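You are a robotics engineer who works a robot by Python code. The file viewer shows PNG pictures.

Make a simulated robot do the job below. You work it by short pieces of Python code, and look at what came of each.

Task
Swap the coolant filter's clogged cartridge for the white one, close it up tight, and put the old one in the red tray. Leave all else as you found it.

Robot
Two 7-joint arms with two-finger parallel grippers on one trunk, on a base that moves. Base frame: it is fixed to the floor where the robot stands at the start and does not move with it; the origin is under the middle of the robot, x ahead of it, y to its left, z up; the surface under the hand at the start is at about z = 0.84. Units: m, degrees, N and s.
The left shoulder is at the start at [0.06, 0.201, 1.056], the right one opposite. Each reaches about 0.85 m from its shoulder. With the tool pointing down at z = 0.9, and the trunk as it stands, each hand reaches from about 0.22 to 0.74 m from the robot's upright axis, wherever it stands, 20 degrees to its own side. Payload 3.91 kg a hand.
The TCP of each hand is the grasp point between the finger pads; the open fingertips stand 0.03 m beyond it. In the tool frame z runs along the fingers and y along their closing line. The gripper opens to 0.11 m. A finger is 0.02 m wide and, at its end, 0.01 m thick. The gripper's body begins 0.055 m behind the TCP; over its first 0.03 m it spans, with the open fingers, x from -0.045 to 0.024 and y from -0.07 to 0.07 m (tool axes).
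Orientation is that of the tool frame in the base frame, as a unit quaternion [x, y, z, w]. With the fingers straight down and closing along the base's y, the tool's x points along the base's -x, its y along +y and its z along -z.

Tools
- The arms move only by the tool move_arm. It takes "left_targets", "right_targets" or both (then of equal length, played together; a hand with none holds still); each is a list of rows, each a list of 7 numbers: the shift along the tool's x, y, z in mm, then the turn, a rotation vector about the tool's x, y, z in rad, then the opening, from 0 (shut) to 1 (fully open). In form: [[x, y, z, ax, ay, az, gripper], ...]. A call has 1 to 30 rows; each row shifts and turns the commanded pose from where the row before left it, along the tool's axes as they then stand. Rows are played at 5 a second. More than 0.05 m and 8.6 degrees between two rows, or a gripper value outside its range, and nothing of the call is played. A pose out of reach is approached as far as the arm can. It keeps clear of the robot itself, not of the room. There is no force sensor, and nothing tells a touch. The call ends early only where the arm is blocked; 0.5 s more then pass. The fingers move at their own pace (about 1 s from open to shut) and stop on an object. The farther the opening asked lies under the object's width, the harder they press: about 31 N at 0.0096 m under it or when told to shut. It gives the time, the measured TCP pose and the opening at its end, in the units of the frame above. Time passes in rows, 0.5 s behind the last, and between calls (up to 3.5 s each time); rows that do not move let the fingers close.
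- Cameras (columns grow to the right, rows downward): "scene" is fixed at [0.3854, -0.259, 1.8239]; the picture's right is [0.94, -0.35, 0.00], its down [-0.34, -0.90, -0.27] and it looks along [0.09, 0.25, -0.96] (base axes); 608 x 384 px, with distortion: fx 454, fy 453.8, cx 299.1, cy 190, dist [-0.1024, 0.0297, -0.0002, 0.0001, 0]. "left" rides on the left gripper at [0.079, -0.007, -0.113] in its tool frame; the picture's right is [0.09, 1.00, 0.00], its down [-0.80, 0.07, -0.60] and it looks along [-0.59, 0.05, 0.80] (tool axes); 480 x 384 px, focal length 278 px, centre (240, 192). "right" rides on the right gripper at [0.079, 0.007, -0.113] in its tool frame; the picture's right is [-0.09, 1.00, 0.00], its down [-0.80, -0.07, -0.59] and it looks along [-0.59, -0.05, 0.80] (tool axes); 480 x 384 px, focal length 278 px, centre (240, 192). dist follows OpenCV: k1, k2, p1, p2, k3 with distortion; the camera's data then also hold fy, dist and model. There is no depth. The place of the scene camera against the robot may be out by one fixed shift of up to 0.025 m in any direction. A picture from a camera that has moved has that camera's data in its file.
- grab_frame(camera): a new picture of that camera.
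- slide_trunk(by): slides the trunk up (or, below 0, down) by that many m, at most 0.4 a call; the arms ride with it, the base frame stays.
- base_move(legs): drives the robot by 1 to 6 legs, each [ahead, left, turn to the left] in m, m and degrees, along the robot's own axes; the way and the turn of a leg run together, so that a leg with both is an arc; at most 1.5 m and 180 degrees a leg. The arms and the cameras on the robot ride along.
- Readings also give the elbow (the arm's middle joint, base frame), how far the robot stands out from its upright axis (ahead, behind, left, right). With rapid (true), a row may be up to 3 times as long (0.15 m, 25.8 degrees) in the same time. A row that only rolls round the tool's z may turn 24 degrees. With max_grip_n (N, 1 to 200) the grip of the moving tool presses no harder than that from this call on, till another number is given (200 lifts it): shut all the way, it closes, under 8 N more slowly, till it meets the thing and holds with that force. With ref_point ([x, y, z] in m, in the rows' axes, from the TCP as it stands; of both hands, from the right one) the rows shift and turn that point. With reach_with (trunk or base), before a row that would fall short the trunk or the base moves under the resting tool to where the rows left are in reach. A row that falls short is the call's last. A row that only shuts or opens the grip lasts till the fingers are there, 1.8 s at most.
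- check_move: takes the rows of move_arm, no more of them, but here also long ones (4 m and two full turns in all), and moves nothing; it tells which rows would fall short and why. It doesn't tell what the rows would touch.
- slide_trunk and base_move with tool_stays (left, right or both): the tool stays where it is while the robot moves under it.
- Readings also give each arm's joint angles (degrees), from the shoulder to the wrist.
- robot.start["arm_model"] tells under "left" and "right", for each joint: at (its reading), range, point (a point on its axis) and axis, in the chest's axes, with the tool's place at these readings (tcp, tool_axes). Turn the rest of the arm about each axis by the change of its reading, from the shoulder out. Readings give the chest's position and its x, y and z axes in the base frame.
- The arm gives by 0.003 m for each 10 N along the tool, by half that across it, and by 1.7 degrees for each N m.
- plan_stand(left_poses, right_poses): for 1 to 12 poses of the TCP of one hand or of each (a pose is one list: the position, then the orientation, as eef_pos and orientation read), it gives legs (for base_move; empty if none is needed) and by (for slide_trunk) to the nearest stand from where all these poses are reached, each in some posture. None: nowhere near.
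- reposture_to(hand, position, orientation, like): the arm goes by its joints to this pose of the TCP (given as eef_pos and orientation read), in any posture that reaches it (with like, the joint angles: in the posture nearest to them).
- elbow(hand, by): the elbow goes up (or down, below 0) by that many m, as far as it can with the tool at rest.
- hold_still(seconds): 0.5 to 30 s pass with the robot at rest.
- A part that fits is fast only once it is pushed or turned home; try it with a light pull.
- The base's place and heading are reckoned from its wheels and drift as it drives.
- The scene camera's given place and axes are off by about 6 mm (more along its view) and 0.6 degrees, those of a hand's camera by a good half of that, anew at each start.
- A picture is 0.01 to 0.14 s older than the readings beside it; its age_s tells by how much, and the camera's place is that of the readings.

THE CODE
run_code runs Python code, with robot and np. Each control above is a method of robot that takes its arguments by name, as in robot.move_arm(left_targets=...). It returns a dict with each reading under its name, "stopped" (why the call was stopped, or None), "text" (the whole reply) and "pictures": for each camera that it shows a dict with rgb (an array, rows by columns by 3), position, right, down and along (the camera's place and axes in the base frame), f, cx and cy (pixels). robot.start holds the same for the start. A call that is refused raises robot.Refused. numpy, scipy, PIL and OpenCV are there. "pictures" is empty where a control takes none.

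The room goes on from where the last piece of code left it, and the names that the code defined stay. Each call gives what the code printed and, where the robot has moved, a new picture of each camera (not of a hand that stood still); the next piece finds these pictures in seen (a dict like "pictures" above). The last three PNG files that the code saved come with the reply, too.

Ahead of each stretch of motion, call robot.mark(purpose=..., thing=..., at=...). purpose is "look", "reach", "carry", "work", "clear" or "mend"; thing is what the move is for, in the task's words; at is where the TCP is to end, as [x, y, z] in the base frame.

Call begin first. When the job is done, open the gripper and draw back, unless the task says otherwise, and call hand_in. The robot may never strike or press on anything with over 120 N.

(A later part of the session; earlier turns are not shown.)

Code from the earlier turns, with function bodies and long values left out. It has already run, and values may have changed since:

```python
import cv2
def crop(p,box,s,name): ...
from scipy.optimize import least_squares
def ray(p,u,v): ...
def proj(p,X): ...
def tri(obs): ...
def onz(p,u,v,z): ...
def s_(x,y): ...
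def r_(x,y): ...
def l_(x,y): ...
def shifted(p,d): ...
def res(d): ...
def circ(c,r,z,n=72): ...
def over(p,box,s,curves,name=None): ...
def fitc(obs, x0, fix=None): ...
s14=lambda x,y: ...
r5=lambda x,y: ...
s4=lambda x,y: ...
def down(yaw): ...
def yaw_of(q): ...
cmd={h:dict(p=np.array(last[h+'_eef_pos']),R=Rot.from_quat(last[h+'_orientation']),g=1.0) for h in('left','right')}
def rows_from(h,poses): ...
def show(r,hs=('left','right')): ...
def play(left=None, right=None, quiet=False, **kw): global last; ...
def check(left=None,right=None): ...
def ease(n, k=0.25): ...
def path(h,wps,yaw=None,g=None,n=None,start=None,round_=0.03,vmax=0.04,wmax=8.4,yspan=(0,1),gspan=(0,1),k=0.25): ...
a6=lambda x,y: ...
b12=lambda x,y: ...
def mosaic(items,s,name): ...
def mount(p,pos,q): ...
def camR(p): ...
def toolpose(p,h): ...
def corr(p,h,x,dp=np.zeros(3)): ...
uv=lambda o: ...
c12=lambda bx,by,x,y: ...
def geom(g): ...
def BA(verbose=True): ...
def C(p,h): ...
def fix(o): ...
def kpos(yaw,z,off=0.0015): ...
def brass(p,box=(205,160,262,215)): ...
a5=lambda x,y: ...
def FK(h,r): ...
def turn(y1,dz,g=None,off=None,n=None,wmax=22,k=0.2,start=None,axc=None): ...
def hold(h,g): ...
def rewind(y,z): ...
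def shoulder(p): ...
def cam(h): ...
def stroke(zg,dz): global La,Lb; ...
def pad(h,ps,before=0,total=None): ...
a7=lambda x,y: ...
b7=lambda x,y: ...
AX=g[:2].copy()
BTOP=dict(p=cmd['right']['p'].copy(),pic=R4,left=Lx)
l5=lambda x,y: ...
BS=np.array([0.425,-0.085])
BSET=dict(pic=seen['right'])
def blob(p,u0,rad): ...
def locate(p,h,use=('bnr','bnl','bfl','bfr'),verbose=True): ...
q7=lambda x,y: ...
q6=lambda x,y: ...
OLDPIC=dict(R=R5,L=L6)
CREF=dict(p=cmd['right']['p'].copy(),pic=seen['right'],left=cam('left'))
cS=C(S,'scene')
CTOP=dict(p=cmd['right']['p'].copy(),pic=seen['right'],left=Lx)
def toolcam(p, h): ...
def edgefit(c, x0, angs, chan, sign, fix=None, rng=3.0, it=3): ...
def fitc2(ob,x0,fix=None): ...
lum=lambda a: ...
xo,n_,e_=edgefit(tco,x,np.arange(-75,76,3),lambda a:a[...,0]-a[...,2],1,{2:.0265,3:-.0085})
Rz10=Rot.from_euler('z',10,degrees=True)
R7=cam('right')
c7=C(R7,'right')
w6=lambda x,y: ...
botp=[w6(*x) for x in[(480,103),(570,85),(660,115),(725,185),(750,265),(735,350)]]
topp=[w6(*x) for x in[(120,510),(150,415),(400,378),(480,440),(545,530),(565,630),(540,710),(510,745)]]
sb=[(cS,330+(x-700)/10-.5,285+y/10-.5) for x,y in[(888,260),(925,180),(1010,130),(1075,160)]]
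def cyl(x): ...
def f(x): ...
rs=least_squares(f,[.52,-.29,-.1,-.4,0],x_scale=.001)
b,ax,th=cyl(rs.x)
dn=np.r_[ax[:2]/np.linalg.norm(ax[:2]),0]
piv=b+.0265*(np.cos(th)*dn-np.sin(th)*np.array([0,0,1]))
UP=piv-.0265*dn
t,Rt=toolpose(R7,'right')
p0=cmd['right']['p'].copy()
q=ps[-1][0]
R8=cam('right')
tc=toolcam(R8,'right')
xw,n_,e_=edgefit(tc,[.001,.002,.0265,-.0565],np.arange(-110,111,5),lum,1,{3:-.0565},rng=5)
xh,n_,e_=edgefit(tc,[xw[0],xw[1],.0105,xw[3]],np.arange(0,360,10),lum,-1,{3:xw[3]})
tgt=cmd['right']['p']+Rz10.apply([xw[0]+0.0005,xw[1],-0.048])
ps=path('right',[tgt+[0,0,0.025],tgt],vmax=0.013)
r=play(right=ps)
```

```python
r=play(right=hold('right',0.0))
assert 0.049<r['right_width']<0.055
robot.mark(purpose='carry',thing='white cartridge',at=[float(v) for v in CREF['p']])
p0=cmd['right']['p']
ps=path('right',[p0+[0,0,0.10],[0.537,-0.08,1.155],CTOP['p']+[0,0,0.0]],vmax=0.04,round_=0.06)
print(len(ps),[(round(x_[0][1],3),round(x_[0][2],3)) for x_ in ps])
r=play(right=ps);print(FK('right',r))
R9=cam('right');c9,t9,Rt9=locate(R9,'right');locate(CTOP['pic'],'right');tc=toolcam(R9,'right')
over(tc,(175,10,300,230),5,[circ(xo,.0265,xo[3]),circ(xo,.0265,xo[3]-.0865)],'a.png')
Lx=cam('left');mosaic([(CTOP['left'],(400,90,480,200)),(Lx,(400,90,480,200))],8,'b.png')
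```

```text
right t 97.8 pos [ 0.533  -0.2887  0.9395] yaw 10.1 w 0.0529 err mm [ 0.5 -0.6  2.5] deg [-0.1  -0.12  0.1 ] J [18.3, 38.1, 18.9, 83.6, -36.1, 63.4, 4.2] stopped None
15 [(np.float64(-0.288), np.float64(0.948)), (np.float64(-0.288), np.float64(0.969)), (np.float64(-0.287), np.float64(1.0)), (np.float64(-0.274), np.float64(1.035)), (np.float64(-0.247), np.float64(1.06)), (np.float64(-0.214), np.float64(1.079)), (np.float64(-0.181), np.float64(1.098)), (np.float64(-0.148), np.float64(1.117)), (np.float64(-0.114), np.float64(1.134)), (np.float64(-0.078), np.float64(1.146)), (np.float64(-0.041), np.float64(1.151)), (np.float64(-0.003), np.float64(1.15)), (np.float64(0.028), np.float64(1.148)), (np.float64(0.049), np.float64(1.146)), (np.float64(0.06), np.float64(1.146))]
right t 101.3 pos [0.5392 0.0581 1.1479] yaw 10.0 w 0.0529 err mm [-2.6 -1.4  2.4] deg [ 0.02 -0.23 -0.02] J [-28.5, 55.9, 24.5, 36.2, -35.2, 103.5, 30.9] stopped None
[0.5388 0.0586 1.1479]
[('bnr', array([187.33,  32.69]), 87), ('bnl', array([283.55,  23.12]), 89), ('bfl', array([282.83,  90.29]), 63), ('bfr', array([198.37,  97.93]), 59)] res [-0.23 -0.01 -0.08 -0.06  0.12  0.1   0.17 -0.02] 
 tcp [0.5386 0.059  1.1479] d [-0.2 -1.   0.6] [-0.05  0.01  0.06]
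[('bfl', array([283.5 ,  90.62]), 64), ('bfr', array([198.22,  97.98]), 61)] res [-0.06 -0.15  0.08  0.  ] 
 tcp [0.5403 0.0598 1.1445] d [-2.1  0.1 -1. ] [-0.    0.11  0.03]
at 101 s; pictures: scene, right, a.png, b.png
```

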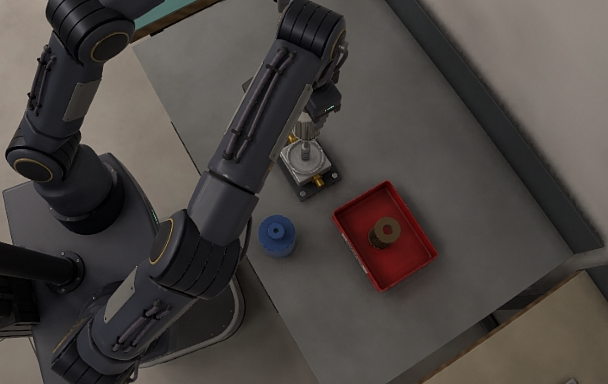

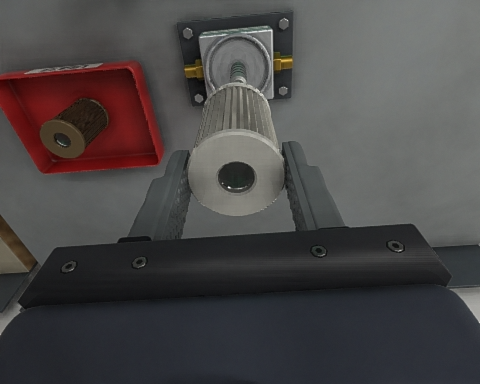

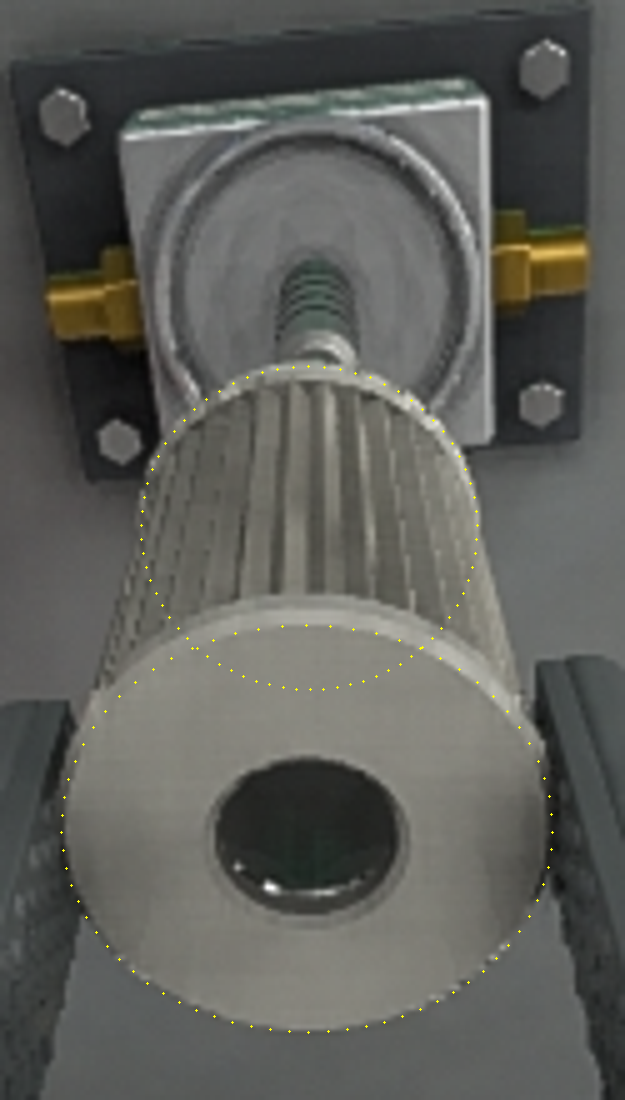

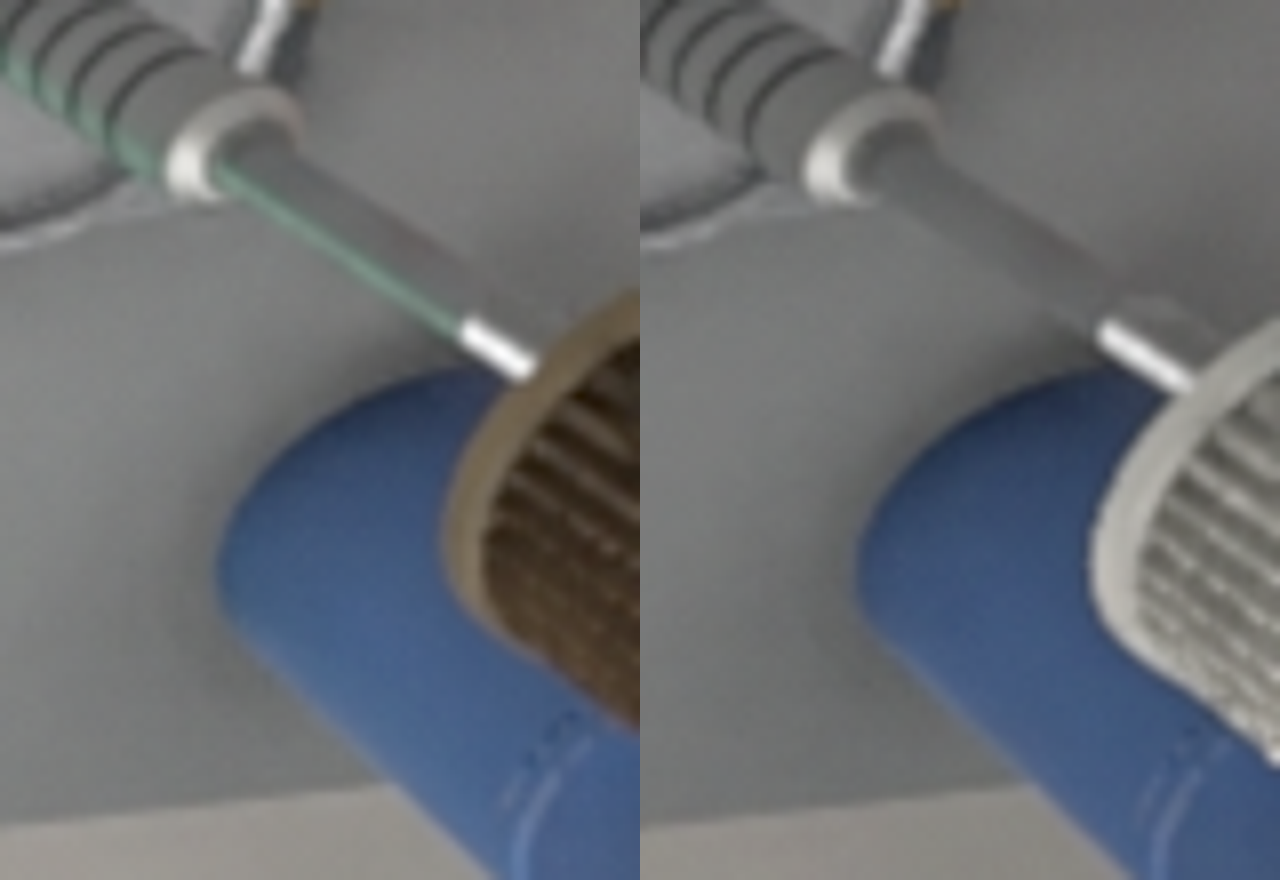

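```python
cLx,_,_=locate(Lx,'left',verbose=False)
for z in(0.94,0.95,0.96): print(z,((proj(cLx,[*AX,z])[0]+.5-[400,90])*8).round())
CX=CREF['p'][:2]+[0.0017,0.0008]
r=play(right=path('right',[[*CX,1.13],[*CX,1.056]],vmax=0.018,k=0.35));print(FK('right',r))
Ra=cam('right');ca,ta,Rta=locate(Ra,'right')
F=np.diag([-1.,1,-1])
print('cartridge bottom',(ta+Rta@F@[xo[0],xo[1],xo[3]-.0865]).round(4),'top',(ta+Rta@F@[xo[0],xo[1],xo[3]]).round(4))
_,t_,Rt_=locate(CREF['pic'],'right',verbose=False);print('ref bottom',(t_+Rt_@F@[xo[0],xo[1],xo[3]-.0865]).round(4),AX)
Lx=cam('left');crop(Lx,(360,40,480,180),7,'b.png');crop(Ra,(170,20,310,230),5,'a.png')
```

```text
0.94 [180. 126.]
0.95 [215. 149.]
0.96 [252. 174.]
right t 103.9 pos [0.5419 0.0591 1.0579] yaw 10.1 w 0.0529 err mm [-1.6 -1.2  1.9] deg [ 0.02 -0.23  0.1 ] J [-22.9, 56.2, 25.0, 52.5, -35.9, 88.8, 35.3] stopped None
[0.5407 0.0595 1.0589]
[('bnr', array([173.59,  40.66]), 131), ('bnl', array([294.94,  28.9 ]), 136), ('bfl', array([292.44, 110.09]), 90), ('bfr', array([189.15, 118.94]), 85)] res [-0.2   0.02  0.   -0.1   0.01  0.11  0.25  0.01] 
 tcp [0.5419 0.0601 1.0588] d [-0.2  0.5  0.8] [0.02 0.01 0.08]
cartridge bottom [0.5415 0.0601 0.9638] top [0.5411 0.06   1.0503]
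ref bottom [0.5408 0.06   0.8886] [0.54103211 0.06088407]
at 104 s; pictures: scene, right, b.png, a.png
```

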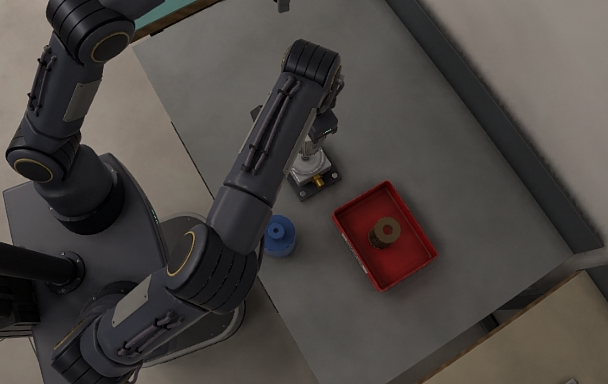

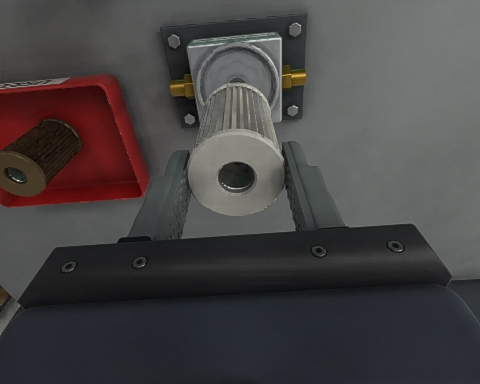

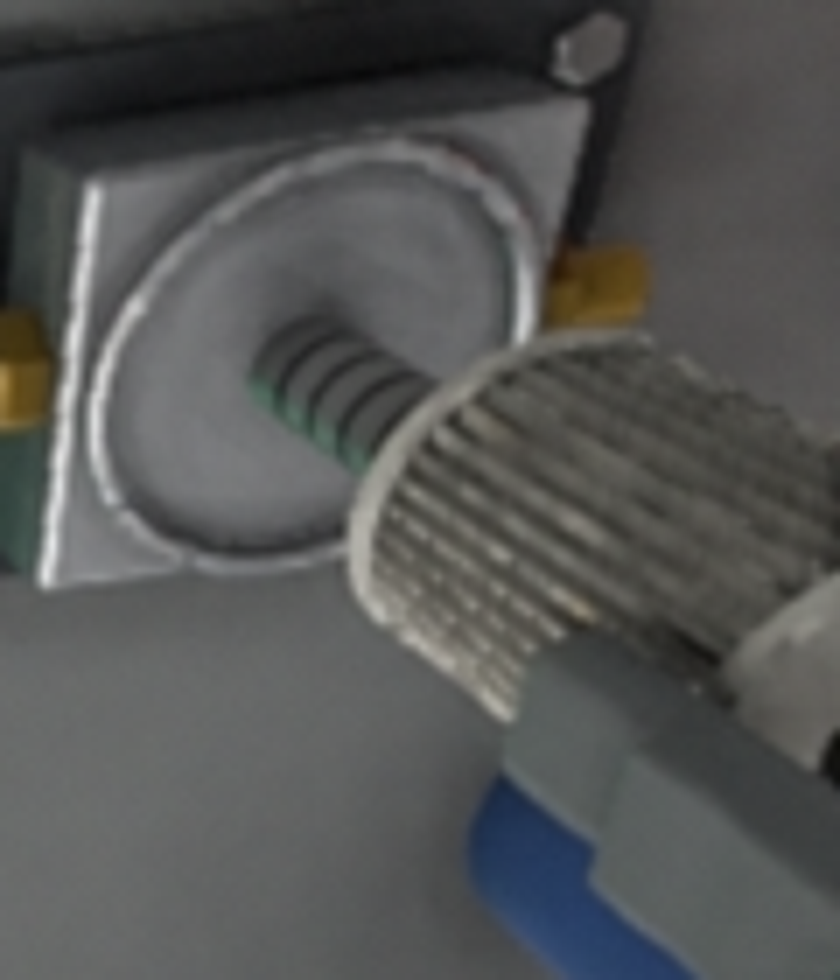

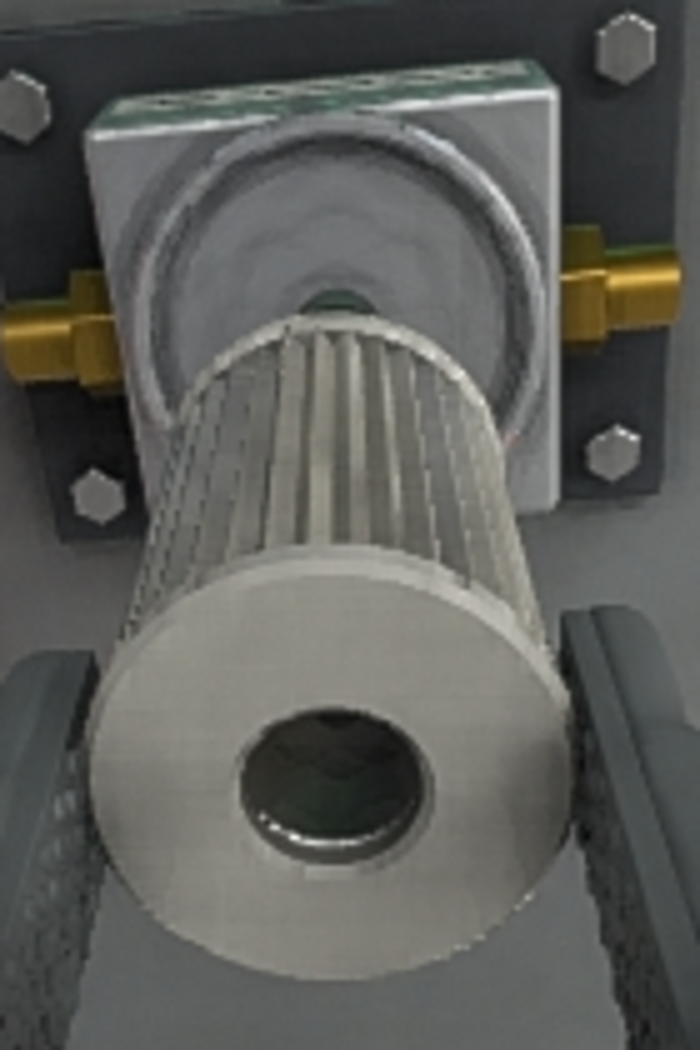

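```python
CX=CX+[-0.0006,0.0001]
r=play(right=path('right',[[*CX,1.030]],vmax=0.009))
assert r['right_eef_pos'][2]-1.030<0.006
robot.mark(purpose='work',thing='white cartridge',at=[float(CX[0]),float(CX[1]),0.978])
r=play(right=path('right',[[*CX,0.9775]],vmax=0.012,k=0.35));print(FK('right',r))
Ra=cam('right');ca,ta,Rta=locate(Ra,'right');locate(CREF['pic'],'right')
mosaic([(CREF['pic'],(165,40,315,240)),(Ra,(165,40,315,240))],5,'a.png')
Lx=cam('left');mosaic([(CREF['left'],(360,40,480,160)),(Lx,(360,40,480,160))],6,'b.png')
```

```text
right t 105.0 pos [0.541  0.0591 1.0312] yaw 10.0 w 0.0529 err mm [-1.9 -1.3  1.2] deg [ 0.01 -0.11 -0.02] J [-21.8, 56.9, 24.4, 56.1, -36.1, 84.7, 36.3] stopped None
right t 106.4 pos [0.5418 0.0596 0.9839] yaw 10.1 w 0.0529 err mm [-1.1 -0.8  6.4] deg [ 0.01 -0.11  0.1 ] J [-20.4, 59.3, 22.9, 60.5, -36.9, 78.1, 37.4] stopped None
[0.5403 0.0599 0.9827]
[('bnr', array([155.9 ,  56.57]), 197), ('bnl', array([309.75,  42.02]), 208)] res [-0.04  0.11  0.02 -0.07] 
 tcp [0.5422 0.0607 0.9842] d [ 1.2 -0.5  0.7] [-0.03 -0.02  0.06]
[('bnr', array([156.95,  57.7 ]), 196), ('bnl', array([310.65,  43.47]), 209)] res [-0.06  0.07  0.06 -0.03] 
 tcp [0.5418 0.0603 0.9836] d [ 0.9 -0.   1.1] [-0.01 -0.01  0.03]
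at 106 s; pictures: scene, right, a.png, b.png
```

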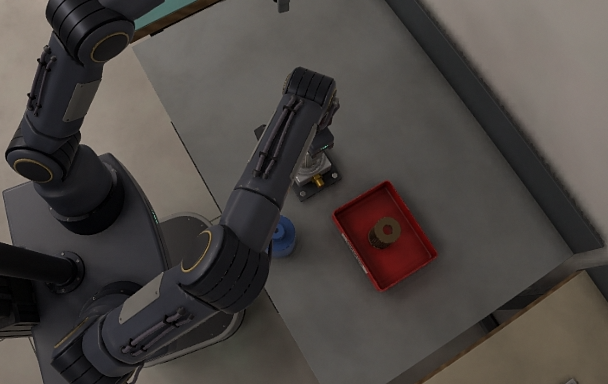

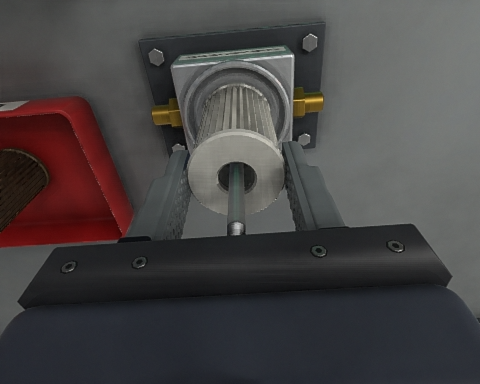

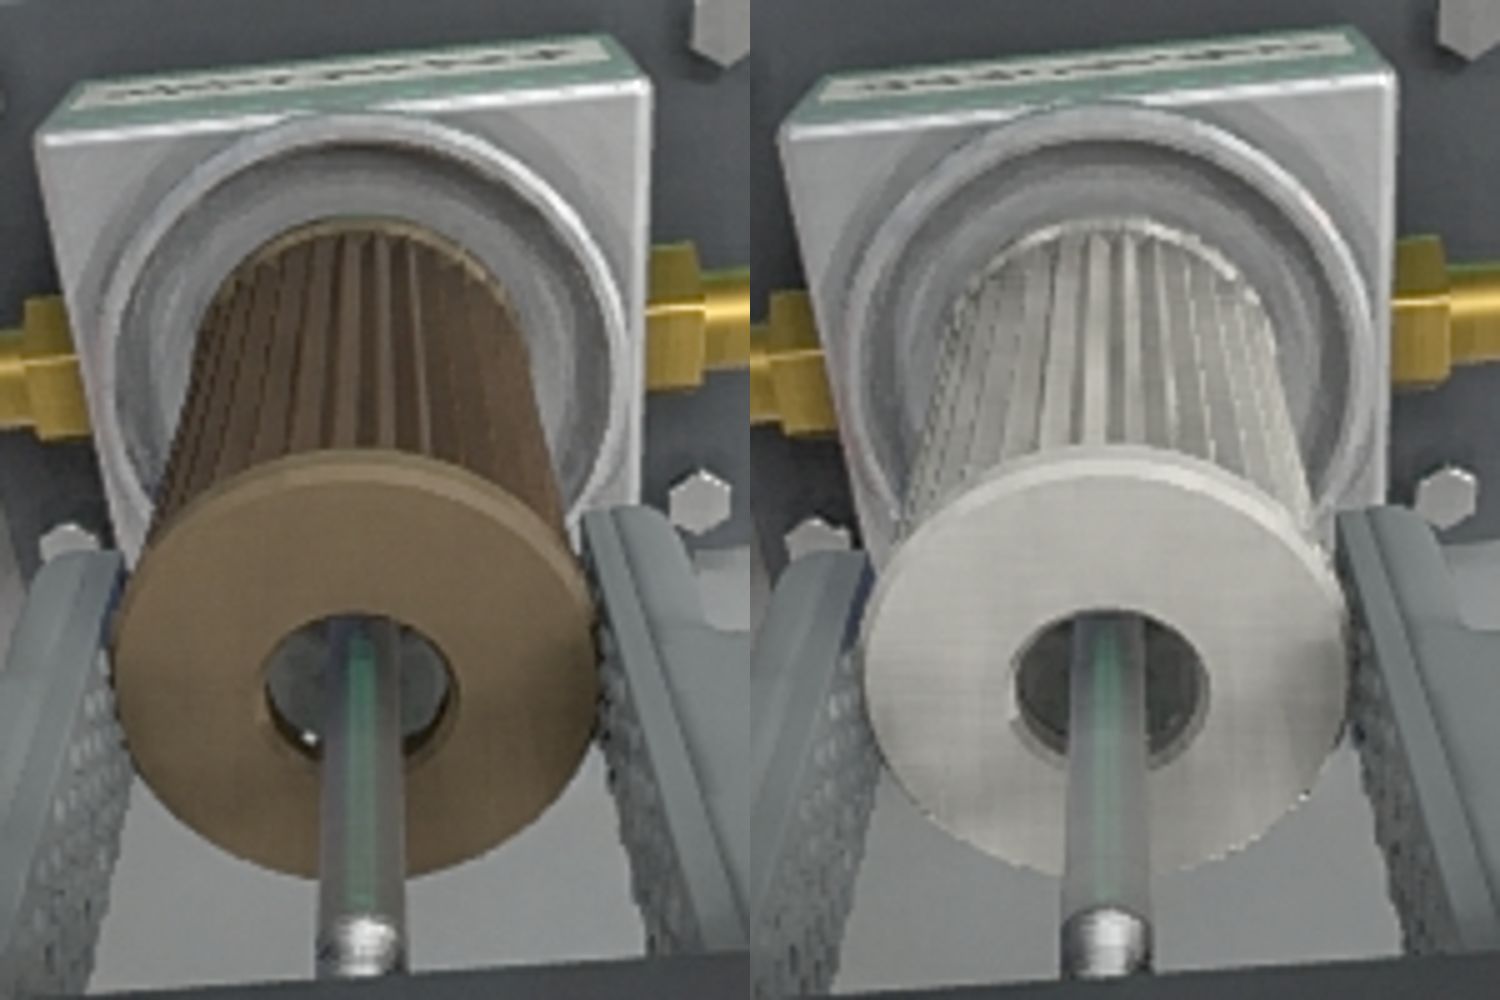

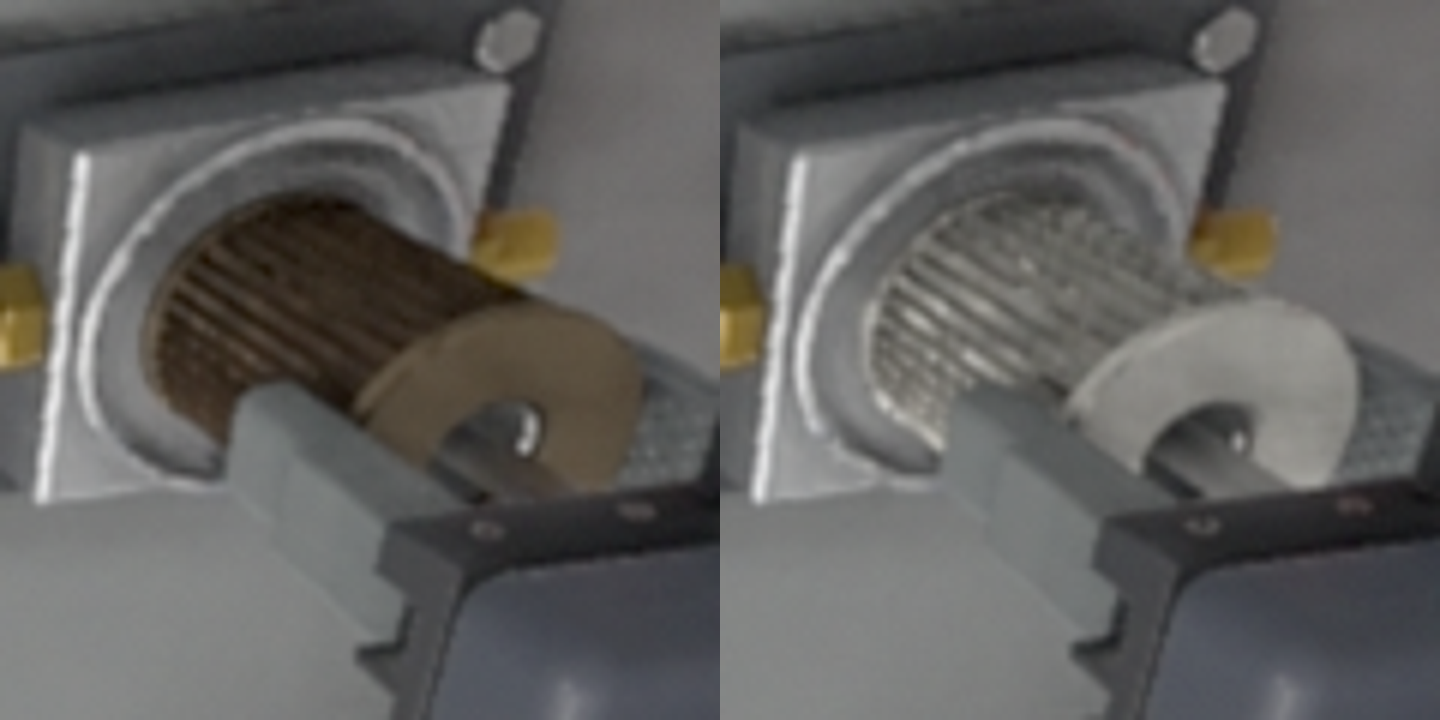

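```python
r=play(right=[(np.r_[CX,0.9755],10,0),(np.r_[CX,0.9735],10,0)]);print(FK('right',r))
Rb=cam('right');locate(Rb,'right')
Ly=cam('left');mosaic([(Lx,(360,40,480,160)),(Ly,(360,40,480,160))],6,'b.png')
mosaic([(Ra,(165,40,315,240)),(Rb,(165,40,315,240))],5,'a.png')
```

```text
right t 107.0 pos [0.5419 0.0596 0.9839] yaw 10.1 w 0.0529 err mm [-1.  -0.8 10.4] deg [ 0.01 -0.11  0.1 ] J [-20.4, 59.4, 22.8, 60.3, -36.9, 78.1, 37.4] stopped None
[0.5406 0.0599 0.9839]
[('bnr', array([155.83,  56.44]), 201), ('bnl', array([309.67,  41.89]), 209)] res [-0.05  0.14  0.02 -0.1 ] 
 tcp [0.5422 0.0607 0.9843] d [ 1.1 -0.6  0.8] [-0.03 -0.02  0.08]
at 107 s; pictures: scene, b.png, a.png
```

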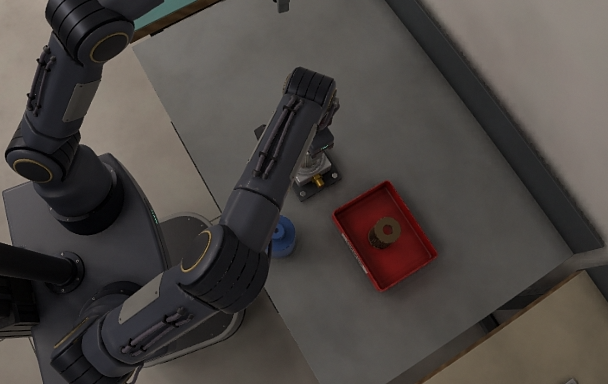

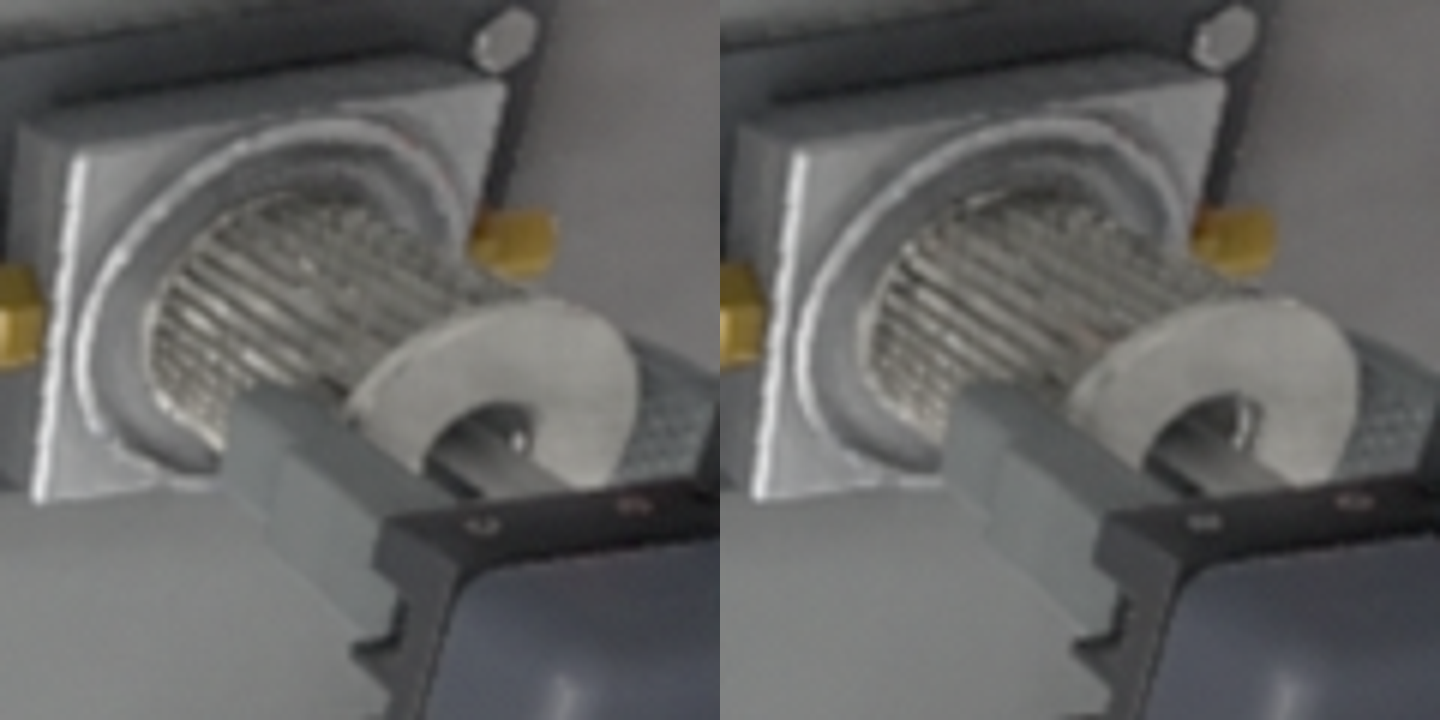

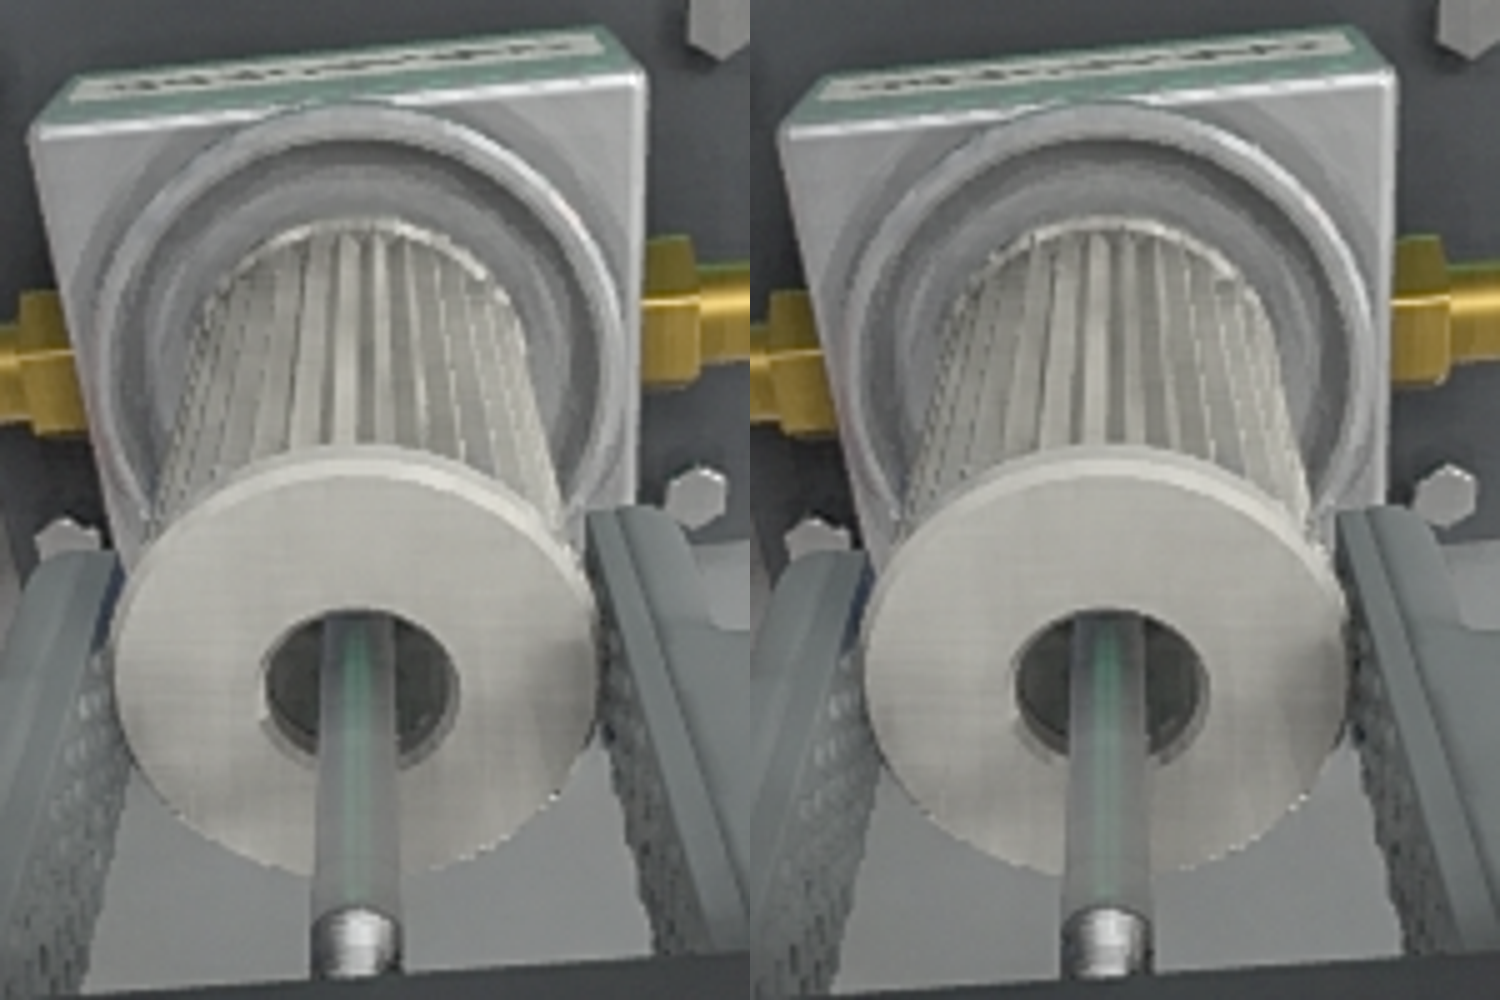

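```python
robot.mark(purpose='clear',thing='white cartridge',at=[float(CX[0]),float(CX[1]),1.08])
r=play(right=[(np.r_[CX,0.9805],10,0.0),(np.r_[CX,0.9805],10,0.8)],quiet=True)
robot.mark(purpose='reach',thing='filter bowl',at=[0.425,-0.085,0.944])
ps=path('right',[[*CX,1.095],[0.445,-0.06,1.07],[*BS,1.015]],g=0.97,vmax=0.035,round_=0.03,gspan=(0.2,0.7))
r=play(right=ps);print(FK('right',r))
Rc=cam('right');Lx=cam('left');mosaic([(OLDPIC['L'],(360,40,480,160)),(Lx,(360,40,480,160))],6,'b.png')
crop(Rc,(165,30,315,200),6,'a.png')
```

```text
right t 111.6 pos [ 0.4264 -0.0851  1.0152] yaw 10.0 w 0.1071 err mm [ 1.4 -0.1  0.2] deg [ 0.14 -0.33 -0.02] J [-4.9, 28.2, 26.0, 100.7, -32.2, 67.4, 35.4] stopped None
[ 0.4258 -0.0859  1.0157]
at 112 s; pictures: scene, right, b.png, a.png
```

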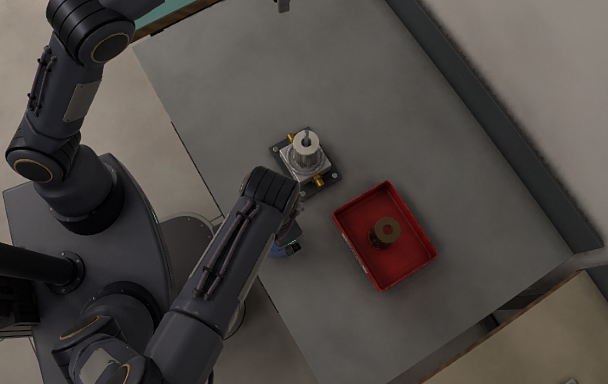

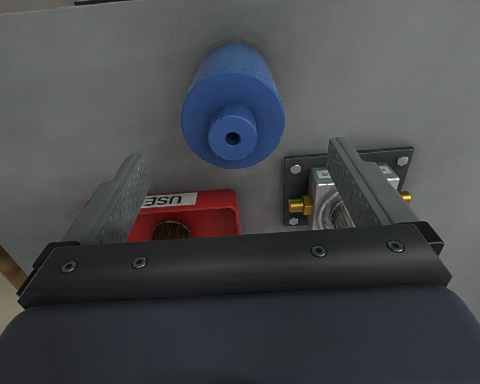

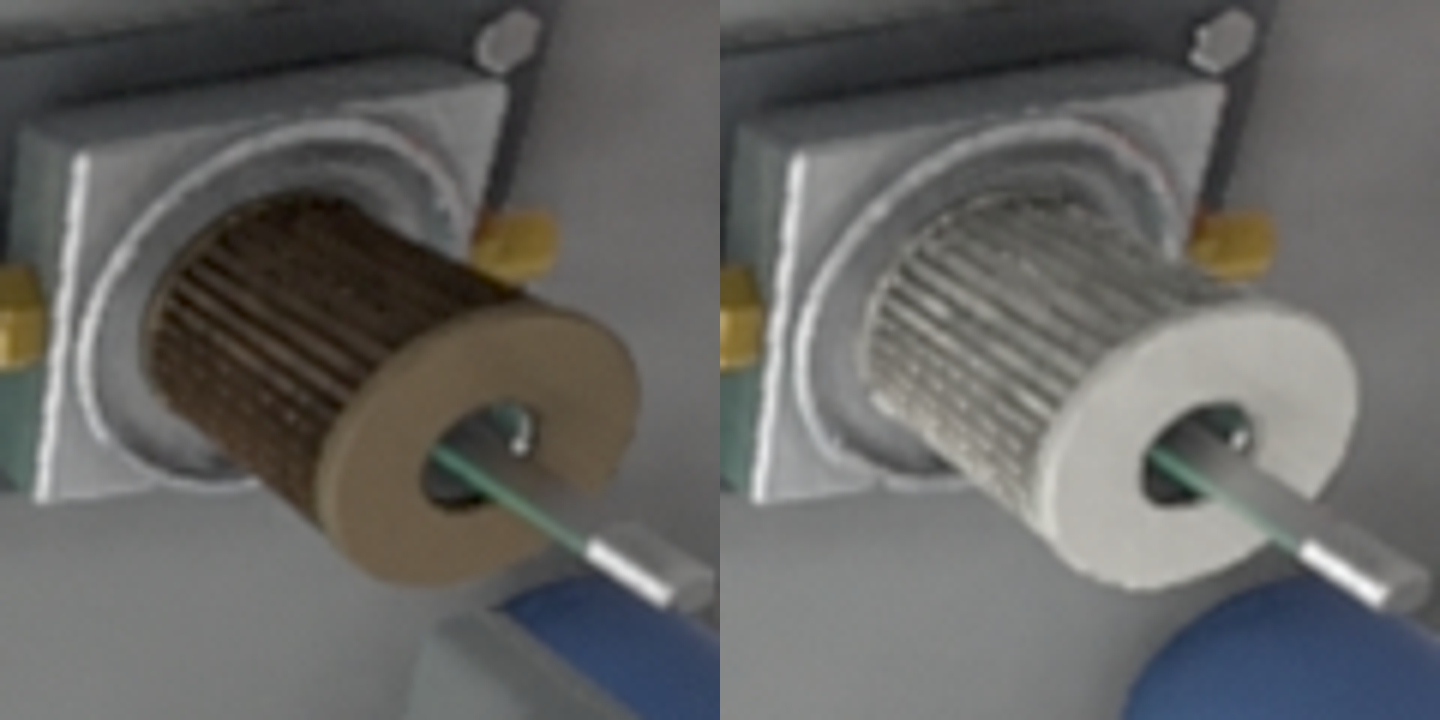

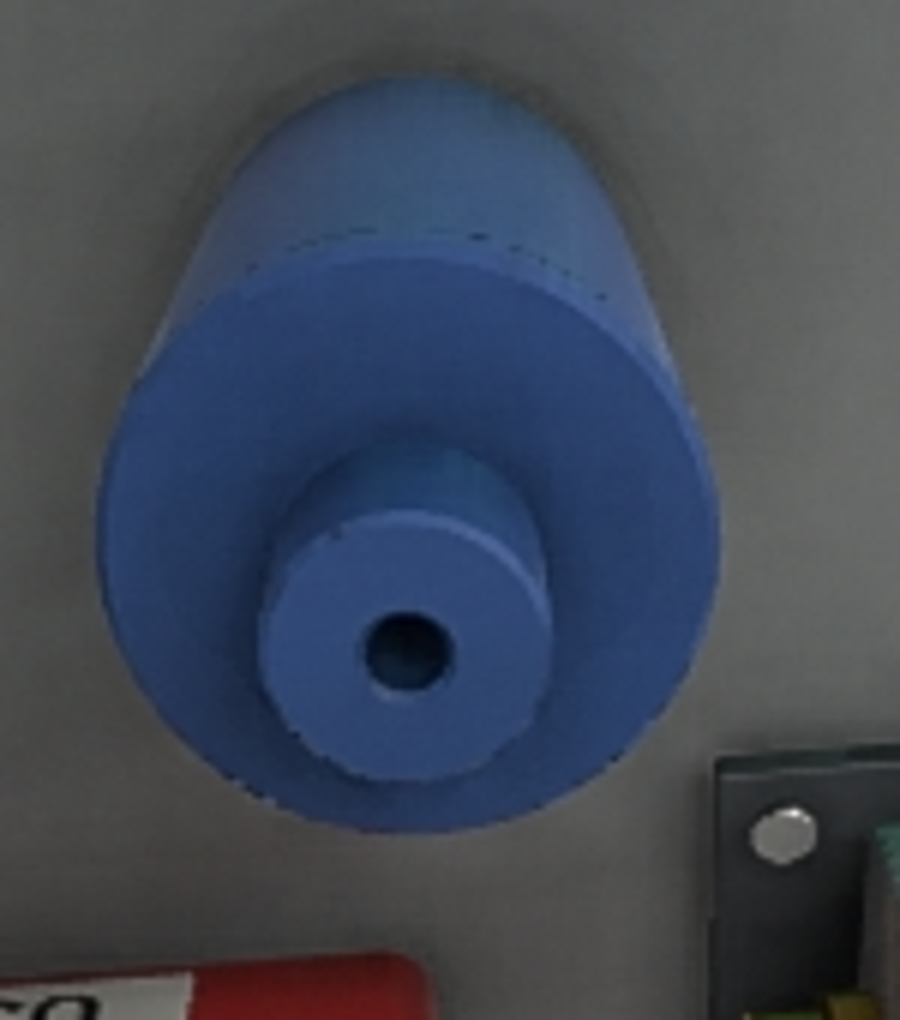

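```python
def hole(p,u0,rad=16):
    s=8;x0,y0=int(u0[0]-rad),int(u0[1]-rad);a=p['rgb'][y0:y0+2*rad,x0:x0+2*rad,2].astype(np.float32);a=cv2.resize(a,None,fx=s,fy=s,interpolation=cv2.INTER_CUBIC)
    th=0.72*np.percentile(a,80);n,lab,st,cen=cv2.connectedComponentsWithStats((a<th).astype('uint8'));l=lab[rad*s,rad*s]
    return np.array([x0+(cen[l][0]+.5)/s-.5,y0+(cen[l][1]+.5)/s-.5]),round(float(np.sqrt(st[l][4]/np.pi)/s),2)
blue=lambda a:a[...,2]-a[...,0]
tb=toolcam(BTOP['pic'],'right');h0=hole(BTOP['pic'],(236,213));print(h0,hole(BSET['pic'],(236,213)),hole(BSET['open'],(236,213)))
B_hole=onz(tb,*h0[0],0.0198);print('in hand hole',B_hole*1000)
B_rim,n_,e_=edgefit(tb,[-.001,0,.037,-.1034],np.arange(130,231,4),blue,1,{2:.037,3:-.1034});print('in hand rim',(B_rim*1000).round(1),n_,e_)
tc=toolcam(Rc,'right');h1=hole(Rc,(232.5,138),10)
xs,n_,e_=edgefit(tc,[0,-.002,.037,-.073],np.arange(-100,101,4),blue,1,{2:.037},rng=5);print('shoulder',(xs*1000).round(1),n_,e_)
dz=0.946-1.0155
X=onz(tc,*h1[0],0.0198+dz);print(h1,X*1000)
xr,n_,e_=edgefit(tc,[0,-.002,.037,-.1034+dz],np.arange(130,231,4),blue,1,{2:.037,3:-.1034+dz},rng=4);print('rim',(xr*1000).round(1),n_,e_)
```

```text
(array([236.11386073, 213.03779794]), 9.16) (array([236.4813372 , 213.28407685]), 9.4) (array([233.11229845, 212.95489027]), 9.43)
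in hand hole [-1.6  0.2 19.8]
in hand rim [  -2.2   -0.2   37.  -103.4] 26 0.11
shoulder [ -5.2  -2.3  37.  -71.8] 46 0.12
(array([232.51969653, 138.10049301]), 7.21) [ -5.4  -2.  -49.7]
rim [  -4.9   -2.2   37.  -172.9] 25 0.12
at 112 s; pictures: none, as the robot has not moved
```

```python
tgt=cmd['right']['p']+Rz10.apply([-0.0036,-0.0021,0]);tgt[2]=0.9445
r=play(right=path('right',[tgt+[0,0,0.04],tgt],vmax=0.018))
Rd=cam('right');hd=hole(Rd,(236,213));X=onz(toolcam(Rd,'right'),*hd[0],0.0198);print(hd,X*1000)
assert hd[1]<11 and np.hypot(X[0],X[1])<0.005 and abs(r['right_eef_pos'][2]-tgt[2])<0.005
r=play(right=hold('right',0.0))
Rd=cam('right');hd=hole(Rd,(236,213));print(hd)
```

```text
right t 112.9 pos [ 0.4209 -0.0887  0.9454] yaw 10.0 w 0.1071 err mm [-0.9 -1.   0.9] deg [ 0.14 -0.33 -0.02] J [-4.3, 33.8, 21.9, 107.0, -37.6, 56.0, 39.1] stopped None
(array([238.77934245, 218.3990631 ]), 10.43) [ 1.8  1.2 19.8]
right t 114.2 pos [ 0.4209 -0.0883  0.9453] yaw 10.0 w 0.0722 err mm [-0.9 -0.6  0.8] deg [ 0.01 -0.11 -0.02] J [-4.4, 33.7, 21.9, 107.0, -37.4, 56.2, 39.1] stopped None
(array([237.81109808, 218.29636394]), 10.55)
at 114 s; pictures: scene, right
```

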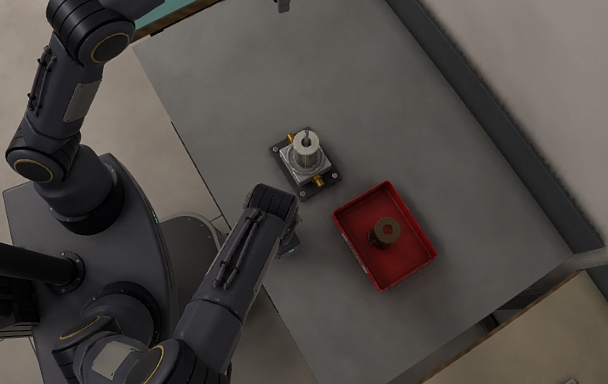

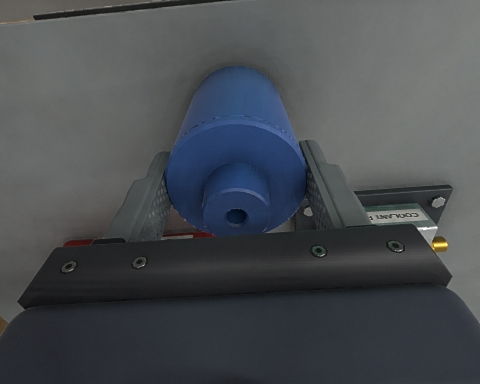

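```python
robot.mark(purpose='carry',thing='filter bowl',at=[0.541,0.060,0.99])
p0=cmd['right']['p'];BX=np.array([0.5415,0.0600])
ps=path('right',[p0+[0,0,0.11],[0.46,-0.04,1.16],[*BX,1.152]],vmax=0.036,round_=0.05)
print(len(ps),[(round(float(np.hypot(*(x_[0][:2]-AX))),3),round(float(x_[0][2]),3)) for x_ in ps])
r=play(right=ps);print(FK('right',r))
Re=cam('right');ce,te,Rte=locate(Re,'right')
mosaic([(BTOP['pic'],(160,50,315,240)),(Re,(160,50,315,240))],5,'a.png')
mosaic([(BTOP['pic'],(195,178,280,238)),(Re,(195,178,280,238))],9,'b.png')
```

```text
12 [(0.19, 0.956), (0.19, 0.979), (0.19, 1.013), (0.185, 1.048), (0.174, 1.081), (0.157, 1.112), (0.135, 1.14), (0.104, 1.155), (0.069, 1.156), (0.034, 1.154), (0.012, 1.153), (0.001, 1.152)]
right t 117.2 pos [0.5408 0.0607 1.152 ] yaw 10.1 w 0.0722 err mm [-0.7  0.7  0. ] deg [ 0.01 -0.11  0.1 ] J [-29.0, 57.0, 25.7, 33.6, -36.6, 105.2, 30.5] stopped None
[0.5384 0.0609 1.1525]
[('bnr', array([186.04,  31.03]), 86), ('bnl', array([281.28,  21.71]), 87)] res [-0.08  0.14  0.15 -0.17] 
 tcp [0.5396 0.0615 1.1528] d [-1.1  1.1  0.6] [0.05 0.06 0.06]
at 117 s; pictures: scene, right, a.png, b.png
```

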